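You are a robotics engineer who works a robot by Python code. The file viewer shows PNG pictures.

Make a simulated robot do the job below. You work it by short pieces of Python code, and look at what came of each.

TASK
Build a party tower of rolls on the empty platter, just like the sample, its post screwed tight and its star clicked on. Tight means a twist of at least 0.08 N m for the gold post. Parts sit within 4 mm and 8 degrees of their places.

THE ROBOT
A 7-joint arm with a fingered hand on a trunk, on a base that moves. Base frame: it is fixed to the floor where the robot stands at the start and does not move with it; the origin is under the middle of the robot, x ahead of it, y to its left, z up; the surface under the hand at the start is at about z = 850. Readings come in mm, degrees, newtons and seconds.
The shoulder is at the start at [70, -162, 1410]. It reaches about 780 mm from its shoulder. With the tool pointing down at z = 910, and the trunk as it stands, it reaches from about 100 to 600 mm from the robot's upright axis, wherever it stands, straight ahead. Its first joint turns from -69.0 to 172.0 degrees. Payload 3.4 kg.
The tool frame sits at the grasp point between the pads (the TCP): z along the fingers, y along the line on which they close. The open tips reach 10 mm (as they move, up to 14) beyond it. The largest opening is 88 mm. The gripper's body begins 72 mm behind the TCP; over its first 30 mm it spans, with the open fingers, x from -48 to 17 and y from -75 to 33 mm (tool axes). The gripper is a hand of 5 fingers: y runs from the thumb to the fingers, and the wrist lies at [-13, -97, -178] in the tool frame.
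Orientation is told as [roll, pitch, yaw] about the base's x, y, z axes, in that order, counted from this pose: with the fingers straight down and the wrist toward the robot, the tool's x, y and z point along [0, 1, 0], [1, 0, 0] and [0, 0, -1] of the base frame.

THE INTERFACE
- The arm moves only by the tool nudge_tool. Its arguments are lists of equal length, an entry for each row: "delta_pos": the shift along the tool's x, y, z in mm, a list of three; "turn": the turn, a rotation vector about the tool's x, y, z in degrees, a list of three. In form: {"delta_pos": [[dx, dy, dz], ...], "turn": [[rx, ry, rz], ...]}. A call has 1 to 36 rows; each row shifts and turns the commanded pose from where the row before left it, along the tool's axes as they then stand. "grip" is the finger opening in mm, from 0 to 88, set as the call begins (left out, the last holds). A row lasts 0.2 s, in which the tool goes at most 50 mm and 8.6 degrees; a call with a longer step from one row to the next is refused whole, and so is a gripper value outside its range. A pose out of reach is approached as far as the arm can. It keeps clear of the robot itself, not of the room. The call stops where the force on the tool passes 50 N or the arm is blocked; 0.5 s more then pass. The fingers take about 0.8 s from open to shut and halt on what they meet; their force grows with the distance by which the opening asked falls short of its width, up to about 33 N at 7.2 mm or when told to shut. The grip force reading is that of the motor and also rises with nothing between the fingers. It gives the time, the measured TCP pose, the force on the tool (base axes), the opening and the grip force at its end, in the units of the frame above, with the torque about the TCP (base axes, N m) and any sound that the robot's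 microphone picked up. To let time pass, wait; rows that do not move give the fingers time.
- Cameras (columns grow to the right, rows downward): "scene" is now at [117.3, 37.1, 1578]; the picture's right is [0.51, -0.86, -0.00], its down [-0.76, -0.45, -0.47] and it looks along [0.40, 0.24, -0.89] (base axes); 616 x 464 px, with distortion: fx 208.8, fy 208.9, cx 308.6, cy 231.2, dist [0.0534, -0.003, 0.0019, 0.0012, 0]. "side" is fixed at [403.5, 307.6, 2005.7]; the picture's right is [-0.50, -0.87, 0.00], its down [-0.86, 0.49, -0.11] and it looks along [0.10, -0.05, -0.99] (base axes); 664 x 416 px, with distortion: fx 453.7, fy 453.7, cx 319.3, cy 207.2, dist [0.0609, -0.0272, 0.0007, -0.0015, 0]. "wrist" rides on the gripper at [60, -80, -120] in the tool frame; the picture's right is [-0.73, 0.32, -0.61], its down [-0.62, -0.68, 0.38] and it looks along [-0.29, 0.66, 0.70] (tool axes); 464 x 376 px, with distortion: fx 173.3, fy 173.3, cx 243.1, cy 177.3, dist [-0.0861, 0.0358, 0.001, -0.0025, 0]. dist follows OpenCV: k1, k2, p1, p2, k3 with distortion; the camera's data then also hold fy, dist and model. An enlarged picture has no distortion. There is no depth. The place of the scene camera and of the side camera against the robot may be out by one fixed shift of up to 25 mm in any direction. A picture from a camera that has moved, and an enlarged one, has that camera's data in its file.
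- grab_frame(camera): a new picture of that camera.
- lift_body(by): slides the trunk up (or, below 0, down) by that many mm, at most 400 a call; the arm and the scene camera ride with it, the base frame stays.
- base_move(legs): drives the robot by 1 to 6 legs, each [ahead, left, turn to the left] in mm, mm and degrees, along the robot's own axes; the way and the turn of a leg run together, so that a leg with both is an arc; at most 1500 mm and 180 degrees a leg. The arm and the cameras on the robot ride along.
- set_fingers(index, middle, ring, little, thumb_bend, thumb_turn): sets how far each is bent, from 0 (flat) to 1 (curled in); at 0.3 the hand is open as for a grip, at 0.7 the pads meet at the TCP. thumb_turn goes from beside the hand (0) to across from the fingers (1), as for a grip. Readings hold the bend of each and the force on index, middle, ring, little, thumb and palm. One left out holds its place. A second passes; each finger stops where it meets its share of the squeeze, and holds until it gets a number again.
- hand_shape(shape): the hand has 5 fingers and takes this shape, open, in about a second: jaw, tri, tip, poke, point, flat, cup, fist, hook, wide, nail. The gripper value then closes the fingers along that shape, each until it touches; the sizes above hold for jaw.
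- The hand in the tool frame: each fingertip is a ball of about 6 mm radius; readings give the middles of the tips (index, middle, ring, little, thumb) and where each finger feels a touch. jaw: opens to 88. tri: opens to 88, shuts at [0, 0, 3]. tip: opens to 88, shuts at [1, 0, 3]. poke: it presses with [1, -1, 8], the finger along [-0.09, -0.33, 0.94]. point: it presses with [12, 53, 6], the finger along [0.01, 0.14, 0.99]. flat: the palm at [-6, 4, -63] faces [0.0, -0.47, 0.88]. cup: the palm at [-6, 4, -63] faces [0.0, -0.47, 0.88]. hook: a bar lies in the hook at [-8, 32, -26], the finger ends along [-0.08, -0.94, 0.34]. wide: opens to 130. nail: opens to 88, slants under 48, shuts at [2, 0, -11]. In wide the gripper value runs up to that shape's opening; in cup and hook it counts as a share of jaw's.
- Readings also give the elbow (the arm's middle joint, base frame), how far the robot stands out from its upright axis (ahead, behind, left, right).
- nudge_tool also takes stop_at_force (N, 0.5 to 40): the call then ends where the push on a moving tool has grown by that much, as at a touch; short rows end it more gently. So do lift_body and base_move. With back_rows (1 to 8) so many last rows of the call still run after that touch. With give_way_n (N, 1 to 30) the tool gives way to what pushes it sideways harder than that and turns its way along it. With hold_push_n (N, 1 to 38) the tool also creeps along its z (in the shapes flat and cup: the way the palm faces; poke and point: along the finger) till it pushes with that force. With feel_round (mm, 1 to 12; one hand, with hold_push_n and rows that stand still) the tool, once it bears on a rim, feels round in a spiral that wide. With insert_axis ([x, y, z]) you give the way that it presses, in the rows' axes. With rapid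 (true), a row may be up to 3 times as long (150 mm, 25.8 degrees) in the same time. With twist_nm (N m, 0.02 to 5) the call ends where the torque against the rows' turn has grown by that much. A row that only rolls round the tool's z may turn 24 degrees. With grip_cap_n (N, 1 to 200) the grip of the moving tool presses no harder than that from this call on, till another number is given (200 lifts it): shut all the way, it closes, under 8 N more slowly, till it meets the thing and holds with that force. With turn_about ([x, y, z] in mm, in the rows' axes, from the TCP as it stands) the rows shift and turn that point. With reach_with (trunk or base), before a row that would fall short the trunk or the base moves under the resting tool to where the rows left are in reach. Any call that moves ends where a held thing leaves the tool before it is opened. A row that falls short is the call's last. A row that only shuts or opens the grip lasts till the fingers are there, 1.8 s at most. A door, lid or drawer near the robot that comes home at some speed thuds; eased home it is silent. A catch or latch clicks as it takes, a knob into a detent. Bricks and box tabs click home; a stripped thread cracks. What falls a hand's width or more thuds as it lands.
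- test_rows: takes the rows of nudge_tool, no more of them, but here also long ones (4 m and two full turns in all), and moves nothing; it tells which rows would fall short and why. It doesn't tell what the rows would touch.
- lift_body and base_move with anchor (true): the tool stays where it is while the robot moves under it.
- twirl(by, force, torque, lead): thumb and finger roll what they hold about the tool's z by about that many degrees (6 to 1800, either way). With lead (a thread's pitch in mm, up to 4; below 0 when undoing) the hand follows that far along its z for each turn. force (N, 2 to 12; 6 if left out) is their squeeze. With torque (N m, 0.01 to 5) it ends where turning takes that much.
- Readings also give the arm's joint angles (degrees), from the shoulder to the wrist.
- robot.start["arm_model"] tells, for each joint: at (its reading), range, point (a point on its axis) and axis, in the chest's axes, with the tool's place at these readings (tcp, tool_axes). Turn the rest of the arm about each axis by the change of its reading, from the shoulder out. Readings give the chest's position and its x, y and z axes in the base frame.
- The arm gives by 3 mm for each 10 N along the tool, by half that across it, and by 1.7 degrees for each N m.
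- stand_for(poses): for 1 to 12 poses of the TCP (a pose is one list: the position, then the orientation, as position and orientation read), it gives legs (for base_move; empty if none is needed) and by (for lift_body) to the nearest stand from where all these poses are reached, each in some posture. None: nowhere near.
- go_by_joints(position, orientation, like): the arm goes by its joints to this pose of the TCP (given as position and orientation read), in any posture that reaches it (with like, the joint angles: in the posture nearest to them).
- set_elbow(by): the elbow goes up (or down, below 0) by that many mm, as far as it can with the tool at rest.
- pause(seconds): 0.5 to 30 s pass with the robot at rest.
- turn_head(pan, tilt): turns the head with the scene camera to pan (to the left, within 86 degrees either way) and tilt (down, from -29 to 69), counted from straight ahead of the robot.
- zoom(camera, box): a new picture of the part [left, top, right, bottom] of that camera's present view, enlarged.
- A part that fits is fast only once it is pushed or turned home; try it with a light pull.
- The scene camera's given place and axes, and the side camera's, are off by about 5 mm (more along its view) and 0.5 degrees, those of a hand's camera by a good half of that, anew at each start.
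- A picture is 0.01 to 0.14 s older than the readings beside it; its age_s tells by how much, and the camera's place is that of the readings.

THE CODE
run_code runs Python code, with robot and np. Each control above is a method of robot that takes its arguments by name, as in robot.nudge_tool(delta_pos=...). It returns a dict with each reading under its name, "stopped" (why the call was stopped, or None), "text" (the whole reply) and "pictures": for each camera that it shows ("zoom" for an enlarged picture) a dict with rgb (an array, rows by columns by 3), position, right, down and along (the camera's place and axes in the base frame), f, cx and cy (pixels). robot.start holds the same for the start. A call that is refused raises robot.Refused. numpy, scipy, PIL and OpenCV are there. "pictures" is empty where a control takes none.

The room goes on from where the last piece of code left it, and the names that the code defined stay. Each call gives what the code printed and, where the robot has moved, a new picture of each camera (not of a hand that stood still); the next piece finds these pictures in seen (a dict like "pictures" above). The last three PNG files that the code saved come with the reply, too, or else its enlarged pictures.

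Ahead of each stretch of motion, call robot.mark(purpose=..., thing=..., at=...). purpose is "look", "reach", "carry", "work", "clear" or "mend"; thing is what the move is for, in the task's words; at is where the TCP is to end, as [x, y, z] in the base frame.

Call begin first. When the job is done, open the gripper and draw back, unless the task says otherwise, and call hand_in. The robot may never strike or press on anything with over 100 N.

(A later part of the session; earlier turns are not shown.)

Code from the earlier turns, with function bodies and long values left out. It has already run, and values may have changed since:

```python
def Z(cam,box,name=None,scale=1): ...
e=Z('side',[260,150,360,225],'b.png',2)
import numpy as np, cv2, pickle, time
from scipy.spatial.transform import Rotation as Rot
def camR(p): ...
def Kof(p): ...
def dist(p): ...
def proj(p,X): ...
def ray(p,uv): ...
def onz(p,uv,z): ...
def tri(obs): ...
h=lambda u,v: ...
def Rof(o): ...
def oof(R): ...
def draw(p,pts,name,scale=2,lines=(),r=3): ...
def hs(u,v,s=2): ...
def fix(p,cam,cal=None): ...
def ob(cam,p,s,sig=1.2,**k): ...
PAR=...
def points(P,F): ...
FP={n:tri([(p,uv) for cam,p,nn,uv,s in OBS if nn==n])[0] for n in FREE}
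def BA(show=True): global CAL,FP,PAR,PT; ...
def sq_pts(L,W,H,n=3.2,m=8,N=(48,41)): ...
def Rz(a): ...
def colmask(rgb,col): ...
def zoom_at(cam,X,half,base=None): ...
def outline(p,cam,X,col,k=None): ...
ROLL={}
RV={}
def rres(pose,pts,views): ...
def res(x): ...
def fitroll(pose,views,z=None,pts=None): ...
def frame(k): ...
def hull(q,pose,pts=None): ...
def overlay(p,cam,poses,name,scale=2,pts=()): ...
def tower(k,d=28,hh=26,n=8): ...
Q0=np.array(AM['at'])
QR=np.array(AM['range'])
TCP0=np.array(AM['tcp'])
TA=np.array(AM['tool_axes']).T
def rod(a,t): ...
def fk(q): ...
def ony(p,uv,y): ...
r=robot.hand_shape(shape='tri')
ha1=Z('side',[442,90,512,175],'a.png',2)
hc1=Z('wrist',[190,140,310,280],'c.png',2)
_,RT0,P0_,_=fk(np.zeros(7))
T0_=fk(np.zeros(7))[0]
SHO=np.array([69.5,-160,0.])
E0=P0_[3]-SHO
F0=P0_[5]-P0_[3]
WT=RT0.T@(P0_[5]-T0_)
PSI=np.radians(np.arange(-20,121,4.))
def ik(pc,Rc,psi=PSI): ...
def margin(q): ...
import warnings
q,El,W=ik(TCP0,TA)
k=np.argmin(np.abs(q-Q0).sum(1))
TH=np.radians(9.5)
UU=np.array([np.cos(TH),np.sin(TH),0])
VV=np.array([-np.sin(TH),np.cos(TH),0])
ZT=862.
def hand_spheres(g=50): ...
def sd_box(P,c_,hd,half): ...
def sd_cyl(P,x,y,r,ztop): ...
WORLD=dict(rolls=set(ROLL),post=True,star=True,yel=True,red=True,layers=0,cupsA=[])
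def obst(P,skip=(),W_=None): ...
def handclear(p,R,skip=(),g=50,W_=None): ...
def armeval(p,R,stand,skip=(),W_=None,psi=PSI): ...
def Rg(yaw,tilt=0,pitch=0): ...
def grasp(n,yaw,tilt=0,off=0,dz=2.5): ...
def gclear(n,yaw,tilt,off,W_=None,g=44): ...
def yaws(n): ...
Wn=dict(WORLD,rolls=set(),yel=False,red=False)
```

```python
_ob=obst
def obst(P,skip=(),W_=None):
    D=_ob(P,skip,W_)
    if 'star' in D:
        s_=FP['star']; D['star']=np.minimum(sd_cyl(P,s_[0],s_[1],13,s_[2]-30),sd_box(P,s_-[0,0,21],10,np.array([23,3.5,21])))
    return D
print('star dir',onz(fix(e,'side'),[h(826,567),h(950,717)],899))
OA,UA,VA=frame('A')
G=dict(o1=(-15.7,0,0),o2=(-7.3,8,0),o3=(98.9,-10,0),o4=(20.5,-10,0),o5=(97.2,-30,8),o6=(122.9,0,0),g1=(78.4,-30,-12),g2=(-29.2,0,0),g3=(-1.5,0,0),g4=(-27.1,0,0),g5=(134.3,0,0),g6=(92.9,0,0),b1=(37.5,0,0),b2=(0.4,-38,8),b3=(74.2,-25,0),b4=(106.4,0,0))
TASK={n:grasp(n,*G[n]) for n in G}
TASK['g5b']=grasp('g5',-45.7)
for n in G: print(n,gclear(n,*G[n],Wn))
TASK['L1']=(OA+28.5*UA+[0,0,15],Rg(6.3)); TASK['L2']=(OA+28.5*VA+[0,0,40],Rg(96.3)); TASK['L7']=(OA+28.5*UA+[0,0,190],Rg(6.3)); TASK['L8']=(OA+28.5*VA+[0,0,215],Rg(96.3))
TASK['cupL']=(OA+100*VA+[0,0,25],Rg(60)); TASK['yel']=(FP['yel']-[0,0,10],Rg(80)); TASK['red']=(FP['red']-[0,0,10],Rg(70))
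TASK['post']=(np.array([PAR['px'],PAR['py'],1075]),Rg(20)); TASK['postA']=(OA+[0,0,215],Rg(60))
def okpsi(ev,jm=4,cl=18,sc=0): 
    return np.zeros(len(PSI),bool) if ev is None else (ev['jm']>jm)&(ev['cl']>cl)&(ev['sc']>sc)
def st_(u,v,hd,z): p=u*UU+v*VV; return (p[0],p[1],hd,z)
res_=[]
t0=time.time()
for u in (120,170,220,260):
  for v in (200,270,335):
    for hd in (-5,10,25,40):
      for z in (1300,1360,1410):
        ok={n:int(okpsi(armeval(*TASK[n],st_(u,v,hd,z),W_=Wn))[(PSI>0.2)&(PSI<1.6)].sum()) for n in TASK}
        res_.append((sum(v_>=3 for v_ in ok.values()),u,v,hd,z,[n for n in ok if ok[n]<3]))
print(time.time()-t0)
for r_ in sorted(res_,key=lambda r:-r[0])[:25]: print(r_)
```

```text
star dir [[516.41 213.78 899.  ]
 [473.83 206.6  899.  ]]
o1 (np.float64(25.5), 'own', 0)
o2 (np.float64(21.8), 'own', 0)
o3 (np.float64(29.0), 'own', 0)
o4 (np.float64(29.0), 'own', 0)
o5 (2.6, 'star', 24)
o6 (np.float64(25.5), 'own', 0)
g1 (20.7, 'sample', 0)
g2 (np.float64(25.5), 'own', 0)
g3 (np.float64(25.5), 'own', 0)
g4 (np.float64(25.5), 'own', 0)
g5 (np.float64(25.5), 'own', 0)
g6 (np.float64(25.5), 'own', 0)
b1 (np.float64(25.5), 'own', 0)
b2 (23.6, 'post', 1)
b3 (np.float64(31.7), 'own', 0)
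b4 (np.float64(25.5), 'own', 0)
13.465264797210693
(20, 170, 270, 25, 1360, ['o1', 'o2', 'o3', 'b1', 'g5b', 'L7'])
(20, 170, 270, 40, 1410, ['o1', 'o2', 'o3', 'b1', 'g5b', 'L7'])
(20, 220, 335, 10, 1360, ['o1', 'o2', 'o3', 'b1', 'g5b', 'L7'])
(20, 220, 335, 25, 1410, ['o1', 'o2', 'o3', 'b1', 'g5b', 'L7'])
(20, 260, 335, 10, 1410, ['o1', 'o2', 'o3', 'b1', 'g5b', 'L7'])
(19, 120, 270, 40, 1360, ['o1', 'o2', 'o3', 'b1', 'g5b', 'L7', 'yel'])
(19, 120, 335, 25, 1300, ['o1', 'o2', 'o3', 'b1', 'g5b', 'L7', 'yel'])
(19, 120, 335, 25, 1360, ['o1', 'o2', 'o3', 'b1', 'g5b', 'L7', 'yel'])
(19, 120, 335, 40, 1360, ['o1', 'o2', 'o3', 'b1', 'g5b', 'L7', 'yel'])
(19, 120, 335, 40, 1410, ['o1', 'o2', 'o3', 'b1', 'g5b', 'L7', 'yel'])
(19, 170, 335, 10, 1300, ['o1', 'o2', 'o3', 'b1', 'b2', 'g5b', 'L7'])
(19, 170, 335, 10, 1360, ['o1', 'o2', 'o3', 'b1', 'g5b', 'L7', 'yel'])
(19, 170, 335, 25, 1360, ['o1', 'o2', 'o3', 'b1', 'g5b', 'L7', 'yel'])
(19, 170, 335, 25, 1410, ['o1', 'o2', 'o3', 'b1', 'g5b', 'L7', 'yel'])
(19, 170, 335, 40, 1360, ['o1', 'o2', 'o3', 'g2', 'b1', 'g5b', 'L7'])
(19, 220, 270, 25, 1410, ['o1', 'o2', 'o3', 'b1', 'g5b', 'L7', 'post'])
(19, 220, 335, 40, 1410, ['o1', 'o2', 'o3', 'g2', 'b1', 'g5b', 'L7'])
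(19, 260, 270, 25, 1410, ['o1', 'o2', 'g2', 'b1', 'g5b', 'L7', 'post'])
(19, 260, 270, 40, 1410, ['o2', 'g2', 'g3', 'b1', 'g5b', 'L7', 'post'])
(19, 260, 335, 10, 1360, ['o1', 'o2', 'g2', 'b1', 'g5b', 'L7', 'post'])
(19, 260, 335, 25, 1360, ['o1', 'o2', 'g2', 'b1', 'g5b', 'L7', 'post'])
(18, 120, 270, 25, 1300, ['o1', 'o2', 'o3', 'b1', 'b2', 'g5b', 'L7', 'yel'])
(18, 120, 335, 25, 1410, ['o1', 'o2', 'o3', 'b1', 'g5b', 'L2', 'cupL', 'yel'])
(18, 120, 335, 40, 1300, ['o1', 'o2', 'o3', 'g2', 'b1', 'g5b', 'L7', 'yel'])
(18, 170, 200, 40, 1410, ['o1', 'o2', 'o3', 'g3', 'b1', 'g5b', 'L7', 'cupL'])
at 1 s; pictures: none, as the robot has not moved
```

```python
def rng(ok):
    d_=np.degrees(PSI[ok]); return '-' if not len(d_) else '%d..%d'%(d_.min(),d_.max())
def rep(names,stand,W_=None):
    for n in names:
        ev=armeval(*TASK[n],stand,W_=W_ or Wn)
        if ev is None: print('  ',n,'far'); continue
        ok=okpsi(ev); sc_=np.minimum(np.minimum(ev['jm']*2,ev['cl']),ev['sc']+15); k=sc_.argmax()
        print('  ',n,'ok',rng(ok),'| joints',rng(ev['jm']>3),'clear',rng(ev['cl']>15),'self',rng(ev['sc']>0),'| best',round(np.degrees(PSI[k])),np.round(ev['q'][k]),round(ev['cl'][k]),ev['cw'][k])
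for s_ in [(200,320,20,1400),(170,320,25,1400)]:
    print(s_); rep([n for n in TASK if n not in('o1','o2','g5b')],st_(*s_))
for n in ['o1','o2','o3','b1']:
    out=[]
    for u in (100,150,200,250,280):
      for v in (-30,20,70,120,170,220,270,320):
        for hd in (-5,10,25):
          for z in (1300,1360,1410,1450):
            out.append((int(okpsi(armeval(*TASK[n],st_(u,v,hd,z),W_=Wn))[(PSI>0.2)&(PSI<1.6)].sum()),u,v,hd,z))
    print(n,sorted(out,reverse=True)[:14])
```

```text
(200, 320, 20, 1400)
   o3 far
   o4 ok -20..68 | joints -20..119 clear -20..119 self -20..119 | best 8 [  6.   5.  -7.  82.  -9. -51.   8.] 55 post
   o5 ok -8..119 | joints -8..119 clear -20..119 self -20..119 | best 28 [ -17.   19.    6.   95.   63.  -53. -110.] 54 post
   o6 ok 4..119 | joints 0..119 clear -20..119 self -12..119 | best 76 [ 42.   9. -91.  71.  75. -40. -50.] 85 post
   g1 ok -12..84 | joints -12..119 clear -20..96 self -20..119 | best 0 [ -11.    2.   43.   90.   55.  -70. -123.] 23 sample
   g2 ok 48..119 | joints 16..119 clear -20..119 self 48..119 | best 120 [-48.  56. -31. 113. -33. -63. 130.] 146 table
   g3 ok 0..92 | joints -4..96 clear -20..119 self -20..119 | best 56 [-46.  12.  50.  86.  78. -39. -56.] 148 table
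   g4 ok -20..112 | joints -20..112 clear -20..119 self -20..119 | best 20 [-25.  13.  78.  69.  55. -50. -48.] 108 wallR
   g5 ok 44..119 | joints 44..119 clear -20..119 self -20..119 | best 116 [  62.   27. -123.   80.  124.  -28.  -92.] 40 post
   g6 ok -4..119 | joints -20..119 clear -20..119 self -4..119 | best 52 [ 21.   8. -91.  91.   8. -48.  21.] 145 table
   b1 far
   b2 ok -20..48 | joints -20..119 clear -20..52 self -20..119 | best -8 [  9.  -3.   9.  71. -53. -54.  20.] 36 post
   b3 ok -20..119 | joints -20..119 clear -20..119 self -20..119 | best 4 [-12.   3.   4.  97.  30. -49. -77.] 46 post
   b4 ok 4..119 | joints -20..119 clear -20..119 self 4..119 | best 68 [ 28.  20. -95.  99.  25. -41.   4.] 105 post
   L1 ok -4..119 | joints -12..119 clear -20..119 self -4..119 | best 108 [  60.    2. -117.   58.   29.  -56.  110.] 128 post
   L2 ok -12..119 | joints -20..119 clear -20..119 self -12..119 | best 84 [ 54.  11. -89.  52.  96. -35. -52.] 84 wallB
   L7 ok 108..119 | joints 108..119 clear -20..119 self 4..119 | best 120 [  89.   10. -121.   92.   47.  -70.  115.] 162 wallB
   L8 ok 48..119 | joints 44..119 clear -20..119 self -4..119 | best 100 [  80.   23. -101.   85.   94.  -38.  -20.] 84 wallB
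   cupL ok 20..119 | joints -4..119 clear -20..119 self 20..119 | best 80 [ 50.  -2. -91.  46.  40. -30.  29.] 131 post
   yel far
   red ok -20..119 | joints -20..119 clear -20..119 self -20..119 | best 80 [ 38.  25. -96.  95.   9. -42.  49.] 78 post
   post ok 48..108 | joints 48..108 clear -20..119 self -20..119 | best 60 [-17.  54.   0. 135.  31. -71.  37.] 118 sstar
   postA ok 48..119 | joints 48..119 clear -20..119 self -8..119 | best 104 [  83.   28. -107.  102.   48.  -45.   54.] 145 wallB
(170, 320, 25, 1400)
   o3 far
   o4 ok -20..119 | joints -20..119 clear -20..119 self -20..119 | best 4 [  8.   4.   2.  78.  -8. -50.   3.] 55 post
   o5 ok -8..119 | joints -12..119 clear -20..119 self -20..119 | best 28 [ -16.   20.   10.   91.   65.  -53. -111.] 54 post
   o6 ok 4..119 | joints 0..119 clear -20..119 self -16..119 | best 80 [ 44.  14. -91.  69.  83. -38. -55.] 99 post
   g1 ok -12..88 | joints -16..119 clear -20..104 self -20..119 | best 0 [ -10.    5.   46.   87.   55.  -69. -122.] 23 sample
   g2 ok 44..119 | joints 12..119 clear -20..119 self 44..119 | best 120 [-48.  57. -29. 112. -29. -64. 133.] 146 table
   g3 ok -4..92 | joints -8..96 clear -20..119 self -20..119 | best 56 [-46.  11.  51.  84.  78. -38. -53.] 148 table
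   g4 ok -20..112 | joints -20..116 clear -20..119 self -20..119 | best 16 [-24.  14.  83.  67.  53. -51. -48.] 108 wallR
   g5 ok 44..119 | joints 44..119 clear -20..119 self -20..119 | best 116 [  61.   31. -121.   77.  130.  -30.  -99.] 47 post
   g6 ok -8..119 | joints -20..119 clear -20..119 self -8..119 | best 60 [ 26.  12. -91.  92.  11. -46.  26.] 143 post
   b1 far
   b2 ok -20..56 | joints -20..119 clear -20..59 self -20..119 | best -16 [ 14.  -4.  21.  66. -57. -49.  17.] 36 post
   b3 ok -20..119 | joints -20..119 clear -20..119 self -20..119 | best 0 [ -9.   1.  12.  94.  31. -51. -81.] 46 post
   b4 ok 0..119 | joints -20..119 clear -20..119 self 0..119 | best 76 [ 33.  24. -97.  99.  26. -37.   9.] 102 post
   L1 ok -8..119 | joints -20..119 clear -20..119 self -8..119 | best 108 [  60.    7. -115.   55.   31.  -53.  108.] 140 post
   L2 ok -20..119 | joints -20..119 clear -20..119 self -20..119 | best 88 [ 56.  14. -91.  45. 108. -35. -61.] 84 wallB
   L7 ok 100..119 | joints 100..119 clear -20..119 self 0..119 | best 120 [  89.   16. -122.   90.   48.  -67.  113.] 162 wallB
   L8 ok 44..119 | joints 44..119 clear -20..119 self -16..119 | best 100 [  80.   28. -102.   81.  101.  -38.  -27.] 84 wallB
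   cupL ok 4..119 | joints -16..119 clear -20..119 self 4..119 | best 84 [ 53.   2. -91.  41.  49. -26.  23.] 140 wallB
   yel far
   red ok -20..119 | joints -20..119 clear -20..119 self -20..119 | best 88 [ 43.  29. -99.  94.  10. -39.  56.] 84 post
   post ok 48..104 | joints 44..104 clear -20..119 self -20..119 | best 64 [-21.  58.   6. 131.  33. -67.  40.] 123 sstar
   postA ok 44..119 | joints 44..119 clear -20..119 self -12..119 | best 104 [  83.   33. -108.   99.   51.  -42.   50.] 145 wallB
o1 [(16, 200, -30, 10, 1450), (16, 150, -30, 25, 1450), (14, 250, -30, -5, 1450), (13, 200, 20, 10, 1450), (13, 200, -30, -5, 1410), (12, 250, 20, -5, 1450), (12, 200, 20, 25, 1450), (12, 150, -30, 10, 1410), (10, 280, 70, 25, 1450), (10, 280, 70, 10, 1450), (10, 250, 70, 25, 1450), (10, 250, 70, 10, 1450), (10, 100, -30, 25, 1360), (9, 280, 70, -5, 1450)]
o2 [(20, 200, 70, -5, 1450), (20, 150, 120, 10, 1450), (20, 150, 70, 10, 1450), (20, 150, 70, -5, 1410), (20, 150, 20, -5, 1450), (20, 100, 70, 25, 1450), (20, 100, 70, 10, 1410), (20, 100, 20, 25, 1450), (20, 100, 20, 10, 1450), (20, 100, -30, 10, 1450), (20, 100, -30, -5, 1410), (19, 150, 70, 25, 1450), (19, 100, 70, -5, 1360), (18, 200, 120, -5, 1450)]
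o3 [(20, 280, 270, 25, 1450), (20, 250, 270, 10, 1410), (20, 250, 220, 25, 1450), (20, 200, 220, 25, 1410), (19, 280, 320, 10, 1410), (14, 280, 320, 25, 1410), (13, 280, -30, 25, 1450), (12, 280, 320, -5, 1360), (12, 250, 320, 10, 1360), (11, 250, -30, 25, 1410), (10, 280, 20, 25, 1410), (10, 280, -30, 10, 1450), (10, 280, -30, 10, 1410), (10, 250, -30, 25, 1450)]
b1 [(0, 280, 320, 25, 1450), (0, 280, 320, 25, 1410), (0, 280, 320, 25, 1360), (0, 280, 320, 25, 1300), (0, 280, 320, 10, 1450), (0, 280, 320, 10, 1410), (0, 280, 320, 10, 1360), (0, 280, 320, 10, 1300), (0, 280, 320, -5, 1450), (0, 280, 320, -5, 1410), (0, 280, 320, -5, 1360), (0, 280, 320, -5, 1300), (0, 280, 270, 25, 1450), (0, 280, 270, 25, 1410)]
at 1 s; pictures: none, as the robot has not moved
```

```python
from scipy.interpolate import CubicSpline, PchipInterpolator
from scipy.spatial.transform import Slerp
LAST=r; LOG=[]
def cur(): return np.array(LAST['position'],float),Rof(LAST['orientation'])
def stand():
    c_=LAST['chest position']; A=np.array(LAST['chest axes']); return (c_[0],c_[1],np.degrees(np.arctan2(A[0,1],A[0,0])),c_[2])
def psi_now():
    x,y,hd,z=stand(); p,R=cur(); ps=np.radians(np.arange(-60,150,1.)); s_=ik(Rz(hd).T@(p-[x,y,z]),Rz(hd).T@R,ps)
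    if s_ is None: return np.nan
    return float(np.degrees(ps[np.linalg.norm(s_[1]@Rz(hd).T+[x,y,z]-LAST['elbow'],axis=1).argmin()]))
def show(r,tag=''):
    global LAST
    LAST=r; LOG.append({k:v for k,v in r.items() if k!='pictures'})
    print(tag,'t',r['clock'],'p',r['position'],'o',r['orientation'],'F',r['contact_force'],'gap',r['finger_gap'],'gf',r['gripper_force'],'ff',r['finger forces'],'| q',r['joint angles'],'psi',round(psi_now(),0),'stand',np.round(stand(),1),'STOP:' if r['stopped'] else '',r['stopped'] or '')
    known=set(robot.start)|{'pictures'}
    ex={k:v for k,v in r.items() if k not in known}
    if ex: print('   extra',ex)
    return r
def path(way,start=None,v=34,w=7,blend=35,ramp=(2,3)):
    """way: list of (p,R); rounded corners, eased ends; returns poses per row"""
    p0,R0_=start or cur(); P=[p0]+[np.array(x[0],float) for x in way]; Rs=[R0_]+[x[1] for x in way]
    X=[];Q=[]
    for i in range(len(P)-1):
        dr=Rot.from_matrix(Rs[i].T@Rs[i+1]).as_rotvec(); n=max(2,int(max(np.linalg.norm(P[i+1]-P[i]),np.degrees(np.linalg.norm(dr))*v/w)))
        for t in np.arange(n)/n: X.append(P[i]+(P[i+1]-P[i])*t); Q.append(Rot.from_matrix(Rs[i]@Rot.from_rotvec(dr*t).as_matrix()).as_quat())
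    X.append(P[-1]); Q.append(Rot.from_matrix(Rs[-1]).as_quat()); X=np.array(X); Q=np.array(Q)
    for i in range(1,len(Q)):
        if Q[i]@Q[i-1]<0: Q[i]=-Q[i]
    N=len(X); A=np.c_[X,Q]; B=A.copy()
    for i in range(N):
        k=min(blend,i,N-1-i); B[i]=A[i-k:i+k+1].mean(0)
    X=B[:,:3]; Q=B[:,3:]/np.linalg.norm(B[:,3:],axis=1,keepdims=True); RR=Rot.from_quat(Q)
    ds=np.maximum(np.linalg.norm(np.diff(X,axis=0),axis=1)/v,np.degrees((RR[:-1].inv()*RR[1:]).magnitude())/w)+1e-9; s=np.r_[0,np.cumsum(ds)]
    n=1
    while True:
        wt=np.array([min(1,(i+1)/(ramp[0]+1),(n-i)/(ramp[1]+1)) for i in range(n)])
        if wt.sum()>=s[-1]: break
        n+=1
    ss=np.minimum(np.cumsum(wt)/wt.sum()*s[-1],s[-1]); Rr=Slerp(s,RR)(ss).as_matrix()
    return [(np.array([np.interp(t,s,X[:,j]) for j in range(3)]),Rr[i]) for i,t in enumerate(ss)]
def rows(poses,start=None):
    p,R=start or cur(); D=[];T=[]
    for p2,R2 in poses:
        D.append([round(float(x),3) for x in R.T@(p2-p)]); T.append([round(float(x),4) for x in Rot.from_matrix(R.T@R2).as_rotvec(degrees=True)]); p,R=p2,R2
    return dict(delta_pos=D,turn=T)
def check(poses,skip=(),g=50,held=None,stands=None,psi=None,dpsi=12,verbose=False,W_=None):
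    psi=psi_now() if psi is None else psi; worst={}; 
    for i,(p,R) in enumerate(poses):
        st=stands[i] if stands is not None else stand(); ps=psi[i] if np.ndim(psi) else psi
        hc=handclear(p,R,skip,g,W_)[0]; it={'hand':(hc[0],hc[1],hc[2],i)}
        if held is not None:
            D=obst(held[:,:3]@R.T+p,skip,W_); it['held']=min((round(float((v_-held[:,3]).min()),1),k,i) for k,v_ in D.items())
        ev=armeval(p,R,st,skip,W_,np.radians([ps-dpsi,ps,ps+dpsi]))
        if ev is None: it['far']=(0,i)
        else:
            k=ev['cl'].argmin(); it['arm']=(round(float(ev['cl'][k]),1),ev['cw'][k],i); it['joint']=(round(float(ev['jm'][1]),1),int(ev['jw'][1])+1,i); it['self']=(round(float(ev['sc'][1]),1),i)
        if verbose: print(i,np.round(p),np.round(oof(R)),it)
        for k,v_ in it.items():
            if k not in worst or v_[0]<worst[k][0]: worst[k]=v_
    print(len(poses),'rows',worst); return worst
def dry(poses): 
    t=robot.test_rows(**rows(poses))['text']; print(t.split('\nfingertips')[0]); return t.startswith('every row')
def go(poses,tag='',**k): return show(robot.nudge_tool(**rows(poses),**k),tag)
def ride(leg,n=12,start=None,st=None):
    x,y,hd,z=st or stand(); p,R=start or cur(); lp=Rz(hd).T@(p-[x,y,z]); lR=Rz(hd).T@R; ps=[];ss=[]
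    for t in np.linspace(0,1,n):
        o=np.array([x,y,z])+Rz(hd)@np.array([leg[0],leg[1],0])*t; h2=hd+leg[2]*t; ps.append((o+Rz(h2)@lp,Rz(h2)@lR)); ss.append((o[0],o[1],h2,z))
    return ps,ss
print(psi_now())
p1=path([([540,-160,1050],Rg(-4,4)),([590,-152,1050],Rg(-7.3,8))]); check(p1,g=60); dry(p1)
ps,ss=ride([110,25,0],start=p1[-1]); check(ps,stands=ss); print(ps[-1][0])
p2=path([(grasp('o2',-7.3,8)[0]+[0,0,60],Rg(-7.3,8)),grasp('o2',-7.3,8)],start=ps[-1]); check(p2,skip=('o2',),stands=[ss[-1]]*len(p2),dpsi=20,verbose=True)
```

```text
27.0
6 rows {'hand': (30.9, 'sstar', 13, 5), 'arm': (-28.0, 'wallR', 2), 'joint': (2.3, 6, 0), 'self': (66.2, 5)}
every row is in reach
12 rows {'hand': (27.9, 'sstar', 13, 4), 'arm': (-20.8, 'wallR', 0), 'joint': (9.4, 6, 0), 'self': (66.2, 0)}
[ 700. -127. 1050.]
0 [ 700. -127. 1040.] [ 8.  0. -7.] {'hand': (43.4, 'wallR', 9, 0), 'arm': (-30.0, 'wallR', 0), 'joint': (11.3, 6, 0), 'self': (65.7, 0)}
1 [ 700. -127. 1019.] [ 8.  0. -7.] {'hand': (43.2, 'wallR', 9, 1), 'arm': (-24.8, 'wallR', 1), 'joint': (15.2, 6, 1), 'self': (64.7, 1)}
2 [ 700. -127.  987.] [ 8.  0. -7.] {'hand': (43.0, 'wallR', 9, 2), 'arm': (-15.8, 'wallR', 2), 'joint': (21.4, 6, 2), 'self': (62.9, 2)}
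3 [ 700. -128.  956.] [ 8.  0. -7.] {'hand': (27.3, 'sample', 13, 3), 'arm': (-5.3, 'wallR', 3), 'joint': (28.0, 6, 3), 'self': (60.7, 3)}
4 [ 701. -128.  925.] [ 8.  0. -7.] {'hand': (22.2, 'sample', 13, 4), 'arm': (7.5, 'wallR', 4), 'joint': (35.1, 6, 4), 'self': (57.9, 4)}
5 [ 701. -128.  901.] [ 8.  0. -7.] {'hand': (22.3, 'sample', 13, 5), 'arm': (19.4, 'wallR', 5), 'joint': (34.8, 2, 5), 'self': (55.3, 5)}
6 [ 701. -128.  886.] [ 8.  0. -7.] {'hand': (19.9, 'o1', 22, 6), 'arm': (29.0, 'wallR', 6), 'joint': (33.6, 2, 6), 'self': (53.1, 6)}
7 [ 701. -128.  878.] [ 8.  0. -7.] {'hand': (17.7, 'o1', 18, 7), 'arm': (30.5, 'sample', 7), 'joint': (32.9, 2, 7), 'self': (51.8, 7)}
8 rows {'hand': (17.7, 'o1', 18, 7), 'arm': (-30.0, 'wallR', 0), 'joint': (11.3, 6, 0), 'self': (51.8, 7)}
at 1 s; pictures: scene, wrist, side
```

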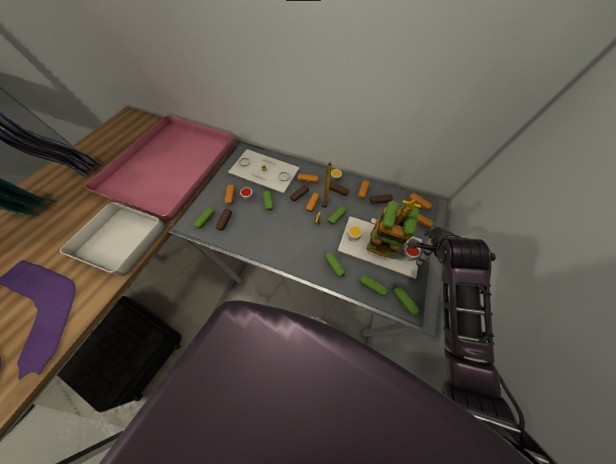

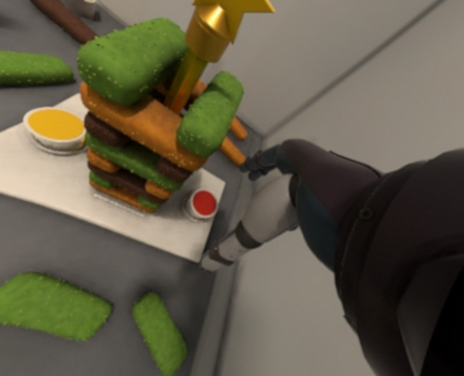

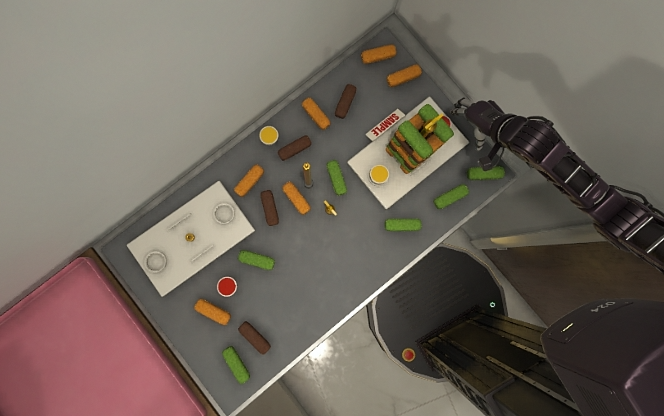

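```python
robot.mark(purpose='reach',thing='orange roll behind the sample',at=[700.,-128.,878.])
r=show(robot.base_move(legs=[[5,100,0]],anchor=True)); print(r['text'])
```

```text
t 3.4 p [488.0, -129.2, 1023.5] o [0.2, 0.1, 0.1] F [0.3, 0.7, -1.1] gap 86.1 gf 0.1 ff [0.1, 0.1, 0.1, 0.0, 0.0, 0.0] | q [8.5, 29.6, -11.5, 107.4, 20.4, -72.5, 19.2] psi 34.0 stand [   7.7   99.3    0.  1409.8]  
clock: 3.4
position: [488.0, -129.2, 1023.5]
orientation: [0.2, 0.1, 0.1]
contact_force: [0.3, 0.7, -1.1]
torque: [-0.02, 0.02, 0.02]
finger_gap: 86.1
gripper_force: 0.1
shape: tri
bend: [0.31, 0.3, 0.95, 0.96, 0.3, 0.97]
finger forces: [0.1, 0.1, 0.1, 0.0, 0.0, 0.0]
fingertips: [[6.6, 49.5, 1.8], [-6.6, 50.3, 2.8], [-20.3, -5.8, -46.1], [-31.1, -6.6, -52.3], [-0.4, -50.2, 1.5]]
joint angles: [8.5, 29.6, -11.5, 107.4, 20.4, -72.5, 19.2]
elbow: [143.9, -210.2, 1146.0]
trunk travel left (down, up): [-896.0, 44.0]
robot x, y, heading: [5.3, 100.1, 0.0]
stands out: [546.0, 261.0, 261.0, 381.0]
chest position: [7.7, 99.3, 1409.8]
chest axes: [[1.0, 0.0008, -0.0009], [-0.0008, 1.0, 0.0011], [0.0009, -0.0011, 1.0]]
head pan, tilt: [30.4, 62.3]
at 3 s; pictures: scene, wrist, side
```

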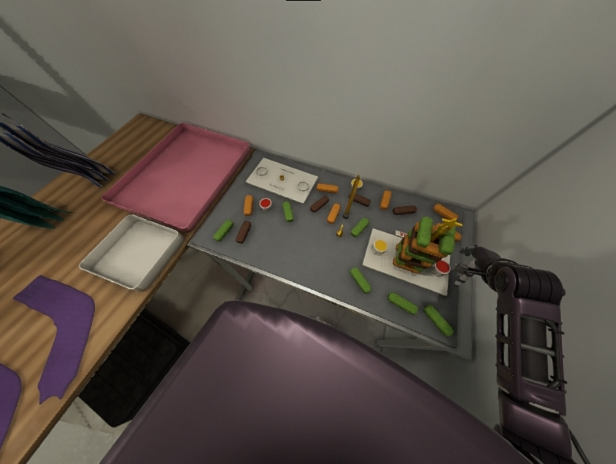

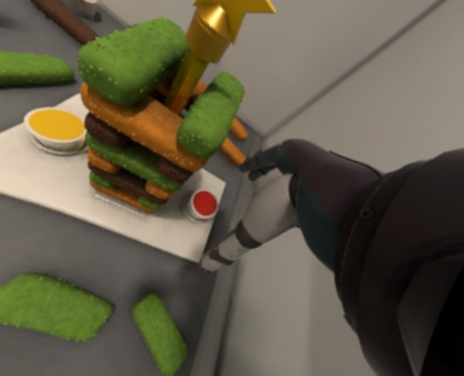

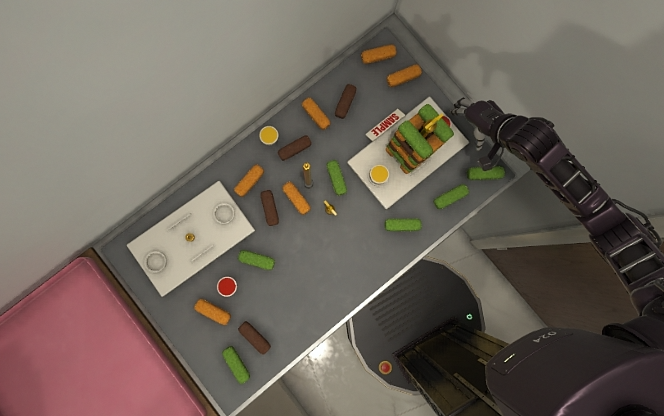

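```python
def jac(q):
    p,R,P,A=fk(q); return p,R,np.vstack([np.cross(A,p-P).T/300,A.T])
def track(q,poses,stands,Wt=np.ones(7)):
    q=np.array(q,float); out=[]; p_prev=None
    for (p,R),(x,y,hd,z) in zip(poses,stands):
        pc=Rz(hd).T@(p-[x,y,z]); Rc=Rz(hd).T@R
        for it in range(25):
            p0,R0c,J=jac(q); e_=np.r_[(pc-p0)/300,Rot.from_matrix(Rc@R0c.T).as_rotvec()]
            if np.linalg.norm(e_)<2e-4: break
            if np.linalg.norm(e_)>.05: e_*=.05/np.linalg.norm(e_)
            Wi=Wt/(1+np.maximum(0,(12-margin(q))/3)**2); Jw=J*Wi
            q=q+np.degrees(Wi*(J.T@np.linalg.solve(Jw@J.T+1e-5*np.eye(6),e_)))
        out.append(q.copy())
    return np.array(out)
q0=LOG[0]['joint angles'] if False else [12.8,17.8,-21.5,108.3,6.4,-79.2,25.8]
n=10; qs=track(q0,[cur()]*n,[(7.7*t,-1.9+101.2*t,0,1410) for t in np.linspace(.1,1,n)]); print(qs[-1],LAST['joint angles'])
hc2=Z('wrist',[190,140,310,280]); ha2=Z('side',[442,90,512,175])
def shift(A,B,box):
    l,t,r_,b_=box; g=lambda im:cv2.cvtColor(im,cv2.COLOR_RGB2GRAY).astype(np.float32)
    res=cv2.matchTemplate(g(B),g(A)[t:b_,l:r_],cv2.TM_CCOEFF_NORMED); _,mx,_,(x,y)=cv2.minMaxLoc(res)
    sx=(res[y,x-1]-res[y,x+1])/(2*(res[y,x-1]-2*res[y,x]+res[y,x+1])); sy=(res[y-1,x]-res[y+1,x])/(2*(res[y-1,x]-2*res[y,x]+res[y+1,x]))
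    return np.array([x+sx-l,y+sy-t]),mx
print('side hand',shift(ha1['rgb'],ha2['rgb'],(280,60,400,180)),'pred',proj(fix(ha2,'side'),[[488.0,-129.2,1123.5]])-proj(fix(ha1,'side'),[[487.2,-128.3,1123.9]]))
print('wrist cup',shift(hc1['rgb'],hc2['rgb'],(60,120,150,215)),'pred',proj(fix(hc2,'wrist'),PT['B_red'])-proj(fix(hc1,'wrist'),PT['B_red']))
f2=Z('scene',[238,150,328,220]); overlay(f2,'scene',[ROLL[n] for n in ROLL],'a.png',2,[PT[k] for k in PT if k[0]=='A'])
```

```text
[  7.77  27.68  -8.75 107.19  20.26 -73.09  16.14] [8.5, 29.6, -11.5, 107.4, 20.4, -72.5, 19.2]
side hand (array([-1.97, -0.04], dtype=float32), 0.9849067330360413) pred [[ 0.47 -2.4 ]]
wrist cup (array([0.98, 0.88], dtype=float32), 0.9982004165649414) pred [[0.92 0.85]]
at 3 s; pictures: a.png
```

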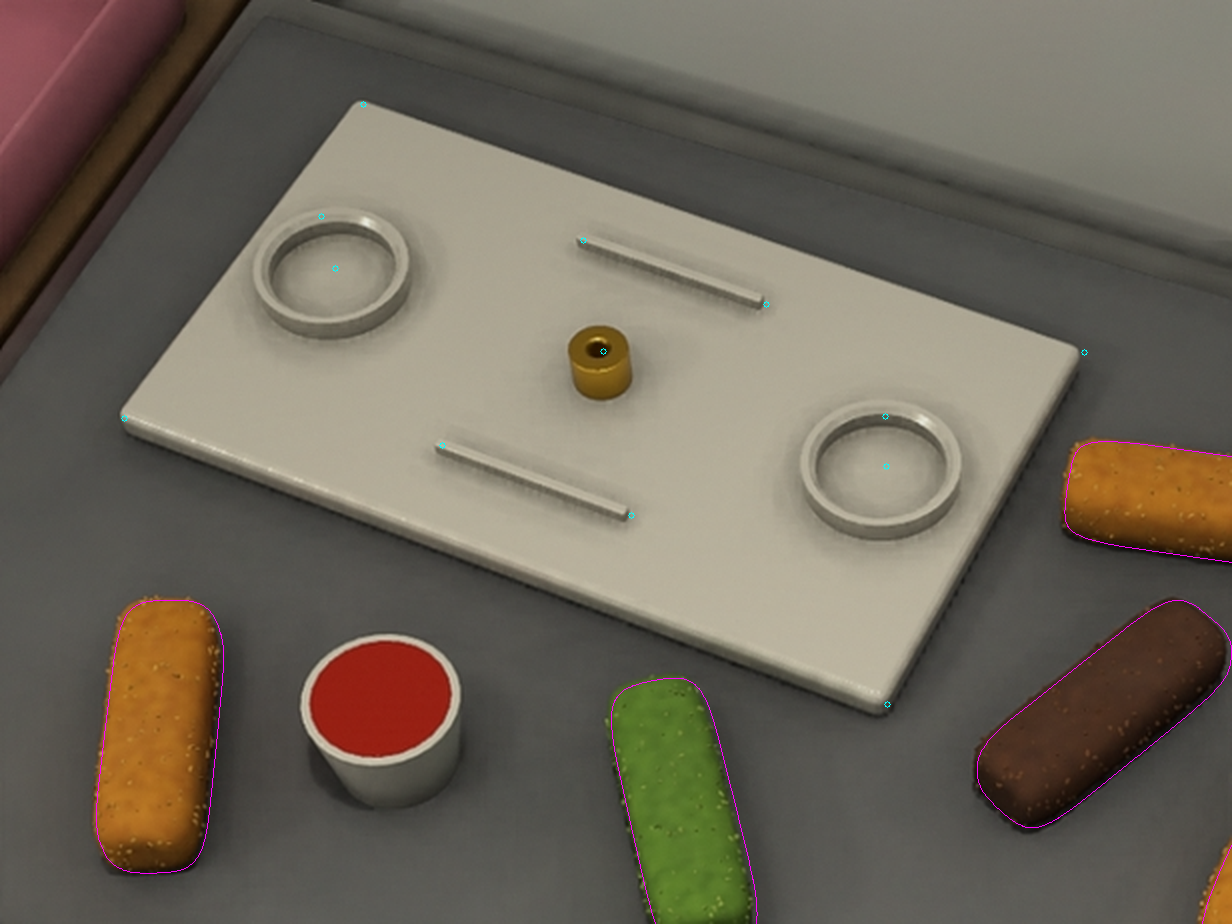

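```python
ob('scene',f2,2,A_FL=(360,100),A_FR=(1080,349),A_NR=(883,704),A_NL=(121,414),A_ringL=(331,266),A_ringR=(881,463),A_sock=(599,348),A_ribFL=(579,238),A_ribFR=(763,300),A_ribNL=(437,444),A_ribNR=(627,513),red=(380,698))
def refit():
    global OA,UA,VA,ZT
    zc=[]
    for n in ROLL:
        if n in WORLD['rolls'] and len(RV[n])>1 and n!='g4': ROLL[n],_=fitroll(ROLL[n],RV[n]); zc.append(ROLL[n][2])
    zc=np.median(zc)
    for n in WORLD['rolls']: ROLL[n],_=fitroll(ROLL[n],RV[n],zc)
    OA,UA,VA=frame('A'); ZT=zc-12.7; print('roll z',zc)
BA(); refit()
def psis(qs,stands):
    out=[]
    for q,st in zip(qs,stands):
        p,R,P,A=fk(q); ps=np.radians(np.arange(-60,150,2.)); s_=ik(p,R,ps)
        out.append(np.nan if s_ is None else np.degrees(ps[np.linalg.norm(s_[1]-P[3],axis=1).argmin()]))
    return np.nan_to_num(np.array(out),nan=30)
def sim(poses,q=None,st=None,**k):
    q=LAST['joint angles'] if q is None else q; ss=[st or stand()]*len(poses); qs=track(q,poses,ss); ps=psis(qs,ss)
    print('psi',np.round(ps[::max(1,len(ps)//8)]),'q end',np.round(qs[-1])); check(poses,stands=ss,psi=ps,**k); return qs[-1]
p1=path([([540,-158,1045],Rg(-4,4)),([585,-148,1045],Rg(-7.3,8))]); q1=sim(p1,g=56); dry(p1)
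ps,ss=ride([115,15,0],start=p1[-1]); check(ps,stands=ss,psi=psis([q1],[ss[0]])[0]); print(ps[-1][0])
p2=path([(grasp('o2',-7.3,8)[0]+[0,0,60],Rg(-7.3,8)),grasp('o2',-7.3,8)],start=ps[-1]); q2=sim(p2,q1,ss[-1],skip=('o2',))
```

```text
{'side': array([-0.3 , -0.19,  0.06,  0.73, -0.37, -5.43]), 'scene': array([ 0.08, -0.33,  0.21, -0.46,  0.4 ,  3.41]), 'wrist': array([ 0.33, -0.2 ,  0.16,  6.36,  1.14, -0.56]), 'shift': array([-2.58, -2.27,  5.03])}
{'Ax': (np.float64(607.0), np.float64(2.2)), 'Ay': (np.float64(552.5), np.float64(2.1)), 'Ah': (np.float64(6.3), np.float64(0.2)), 'Bx': (np.float64(524.6), np.float64(1.1)), 'By': (np.float64(-34.3), np.float64(0.8)), 'Bh': (np.float64(9.0), np.float64(0.2)), 'z0': (np.float64(869.8), np.float64(2.0)), 'a': (np.float64(138.3), np.float64(0.5)), 'b': (np.float64(78.5), np.float64(0.3)), 'ring': (np.float64(101.9), np.float64(0.4)), 'hring': (np.float64(8.6), np.float64(0.7)), 'rib': (np.float64(49.1), np.float64(0.3)), 'ribl': (np.float64(34.6), np.float64(0.2)), 'hrib': (np.float64(4.6), np.float64(0.5)), 'hsock': (np.float64(15.3), np.float64(0.8)), 'hdip': (np.float64(32.6), np.float64(1.0)), 'px': (np.float64(581.2), np.float64(1.5)), 'py': (np.float64(228.7), np.float64(1.3)), 'pz': (np.float64(1096.2), np.float64(1.8)), 'psh': (np.float64(1083.5), np.float64(1.8)), 'phz': (np.float64(877.0), np.float64(2.4)), 'zdip': (np.float64(892.0), np.float64(2.3))}
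{'red': array([454.7 , 528.09, 891.95]), 'yel': array([734.89, 256.64, 892.05]), 'sign': array([621.12,  36.49, 863.12]), 'star': array([497.72, 215.79, 913.13]), 'sR': array([ 528.44,  -56.47, 1130.73]), 'sL': array([ 520.34,  -12.43, 1131.33]), 'sT': array([ 523.68,  -33.86, 1149.12])}
scene A_NR [-1.27 -1.44]
scene B_red [-0.13 -2.52]
scene B_ribNR [0.07 1.95]
wrist B_yel [2.23 0.58]
wrist B_ribNR [-0.98  1.46]
side T0_0 [4.38 5.88]
roll z 871.9958223222328
psi [34. 32. 30. 28. 26. 26.] q end [ 26.  25. -10.  84.  26. -69.  17.]
6 rows {'hand': (29.1, 'sstar', 13, 5), 'arm': (23.7, 'wallR', 0), 'joint': (8.8, 6, 1), 'self': (80.5, 5)}
every row is in reach
12 rows {'hand': (26.2, 'sstar', 13, 2), 'arm': (36.7, 'wallR', 11), 'joint': (12.3, 6, 0), 'self': (80.5, 0)}
[ 699.99 -132.91 1045.  ]
psi [26. 26. 26. 26. 24. 24. 24. 24.] q end [ 31.  16. -14.  38.  32. -31.  -1.]
8 rows {'hand': (18.6, 'o1', 18, 7), 'arm': (18.7, 'sample', 7), 'joint': (14.2, 6, 0), 'self': (64.2, 7)}
at 3 s; pictures: scene, wrist, side
```

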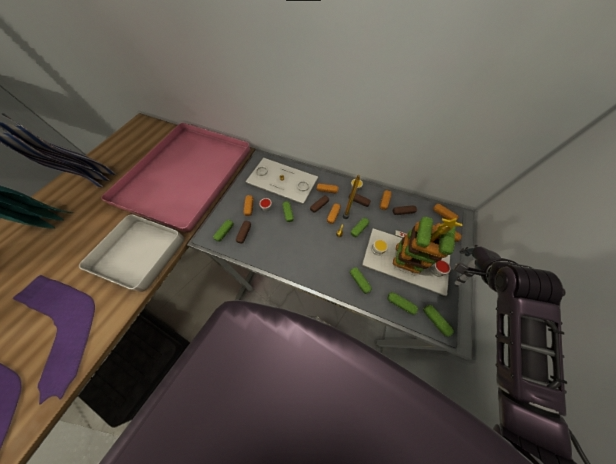

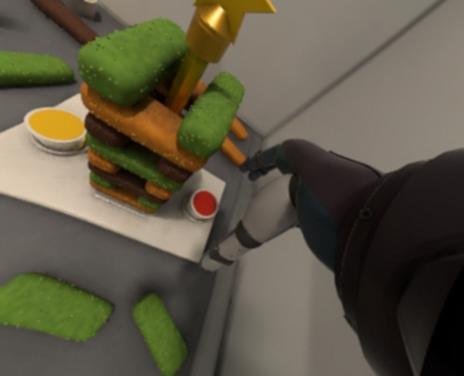

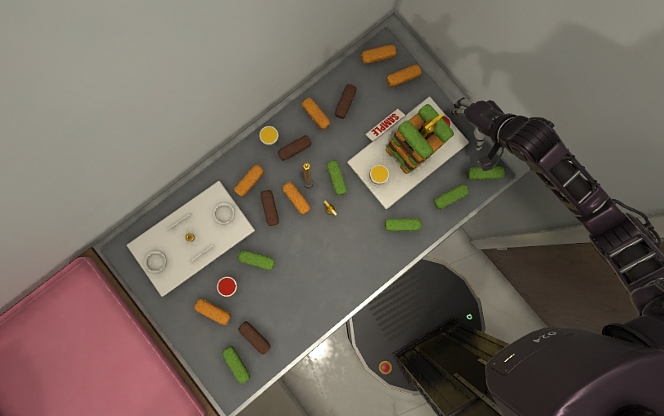

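```python
p1=path([([535,-158,1045],Rg(-4,4)),([572,-150,1048],Rg(-7.3,8))]); q1=sim(p1,g=56)
ps,ss=ride([130,10,0],start=p1[-1]); check(ps,stands=ss,psi=psis([q1],[ss[0]])[0]); print(ps[-1][0])
r=go(p1,grip=50); print(r['fingertips'], r['elbow'])
ha3=Z('side',[425,50,505,135],'a.png',2)
```

```text
psi [34. 32. 32. 30. 28. 28.] q end [ 24.  27.  -9.  88.  27. -70.  18.]
6 rows {'hand': (36.7, 'sample', 16, 0), 'arm': (21.6, 'wallR', 2), 'joint': (8.6, 6, 1), 'self': (83.6, 5)}
12 rows {'hand': (29.9, 'sstar', 13, 2), 'arm': (21.3, 'wallR', 11), 'joint': (11.3, 6, 0), 'self': (83.6, 0)}
[ 701.99 -139.9  1048.  ]
 t 5.8 p [568.7, -148.4, 1048.8] o [7.7, -0.1, -7.2] F [0.4, -0.5, -0.3] gap 50.6 gf 0.1 ff [0.0, 0.0, 0.1, 0.0, 0.1, 0.0] | q [23.6, 26.3, -9.7, 88.9, 25.6, -70.5, 18.4] psi 26.0 stand [   6.8   97.1    0.  1410.8]  
   extra {"joints allow a turn about the tool's z of": [20.0, -80.0]}
[[6.7, 31.7, 3.9], [-7.2, 30.7, 3.3], [-20.5, -5.8, -47.2], [-29.8, -6.9, -52.2], [0.2, -31.8, 3.2]] [212.8, -194.0, 1164.6]
at 6 s; pictures: scene, wrist, side, a.png
```

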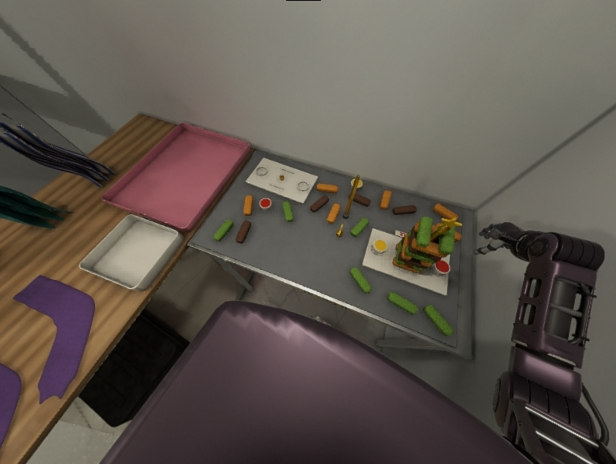

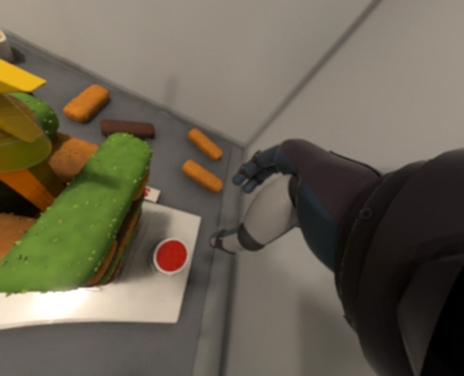

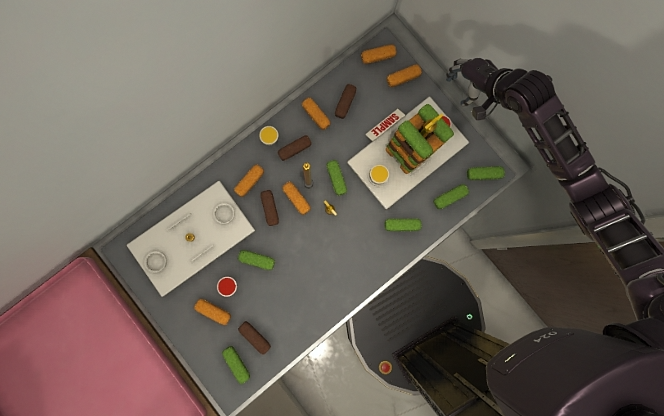

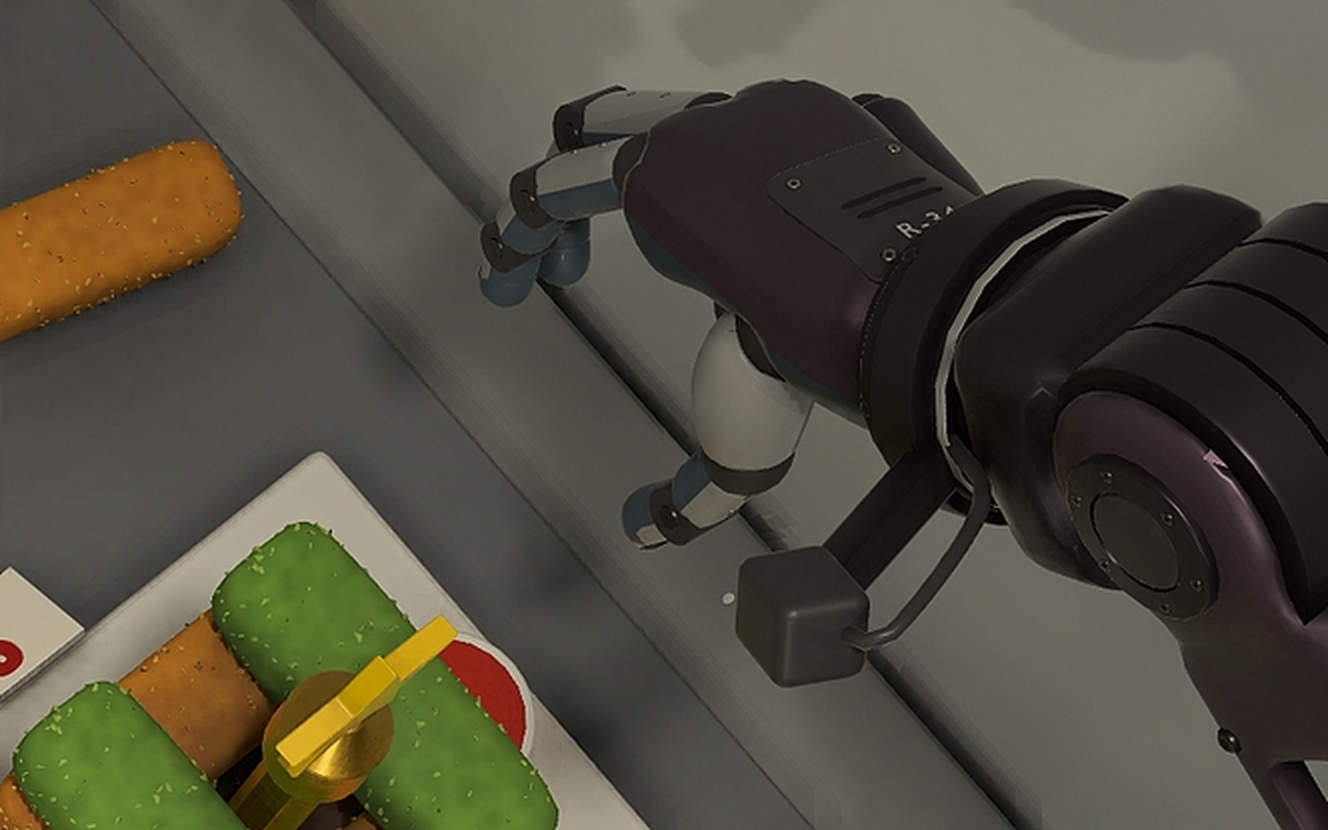

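```python
def tipsW(r=None): r=r or LAST; return np.array(r['position'])+np.array(r['fingertips'])@Rof(r['orientation']).T
tp=tipsW()
wa=Z('wrist',[130,115,300,270]); sb=Z('scene',[462,212,522,267])
overlay(wa,'wrist',[ROLL['o1'],ROLL['o2']],'a.png',3,list(tp)+[PT['B_FR'],PT['B_red']])
overlay(sb,'scene',[],'b.png',2,list(tp))
wb=Z('wrist',[135,200,225,335]); overlay(wb,'wrist',[],'c.png',2,[PT['B_FR'],PT['B_NR'],PT['B_red']])
print(proj(fix(ha3,'side'),tp)*2+.5)
```

```text
[[513.33 284.22]
 [569.17 267.88]
 [790.76 295.81]
 [840.73 276.71]
 [656.13 524.77]]
at 6 s; pictures: a.png, b.png, c.png
```

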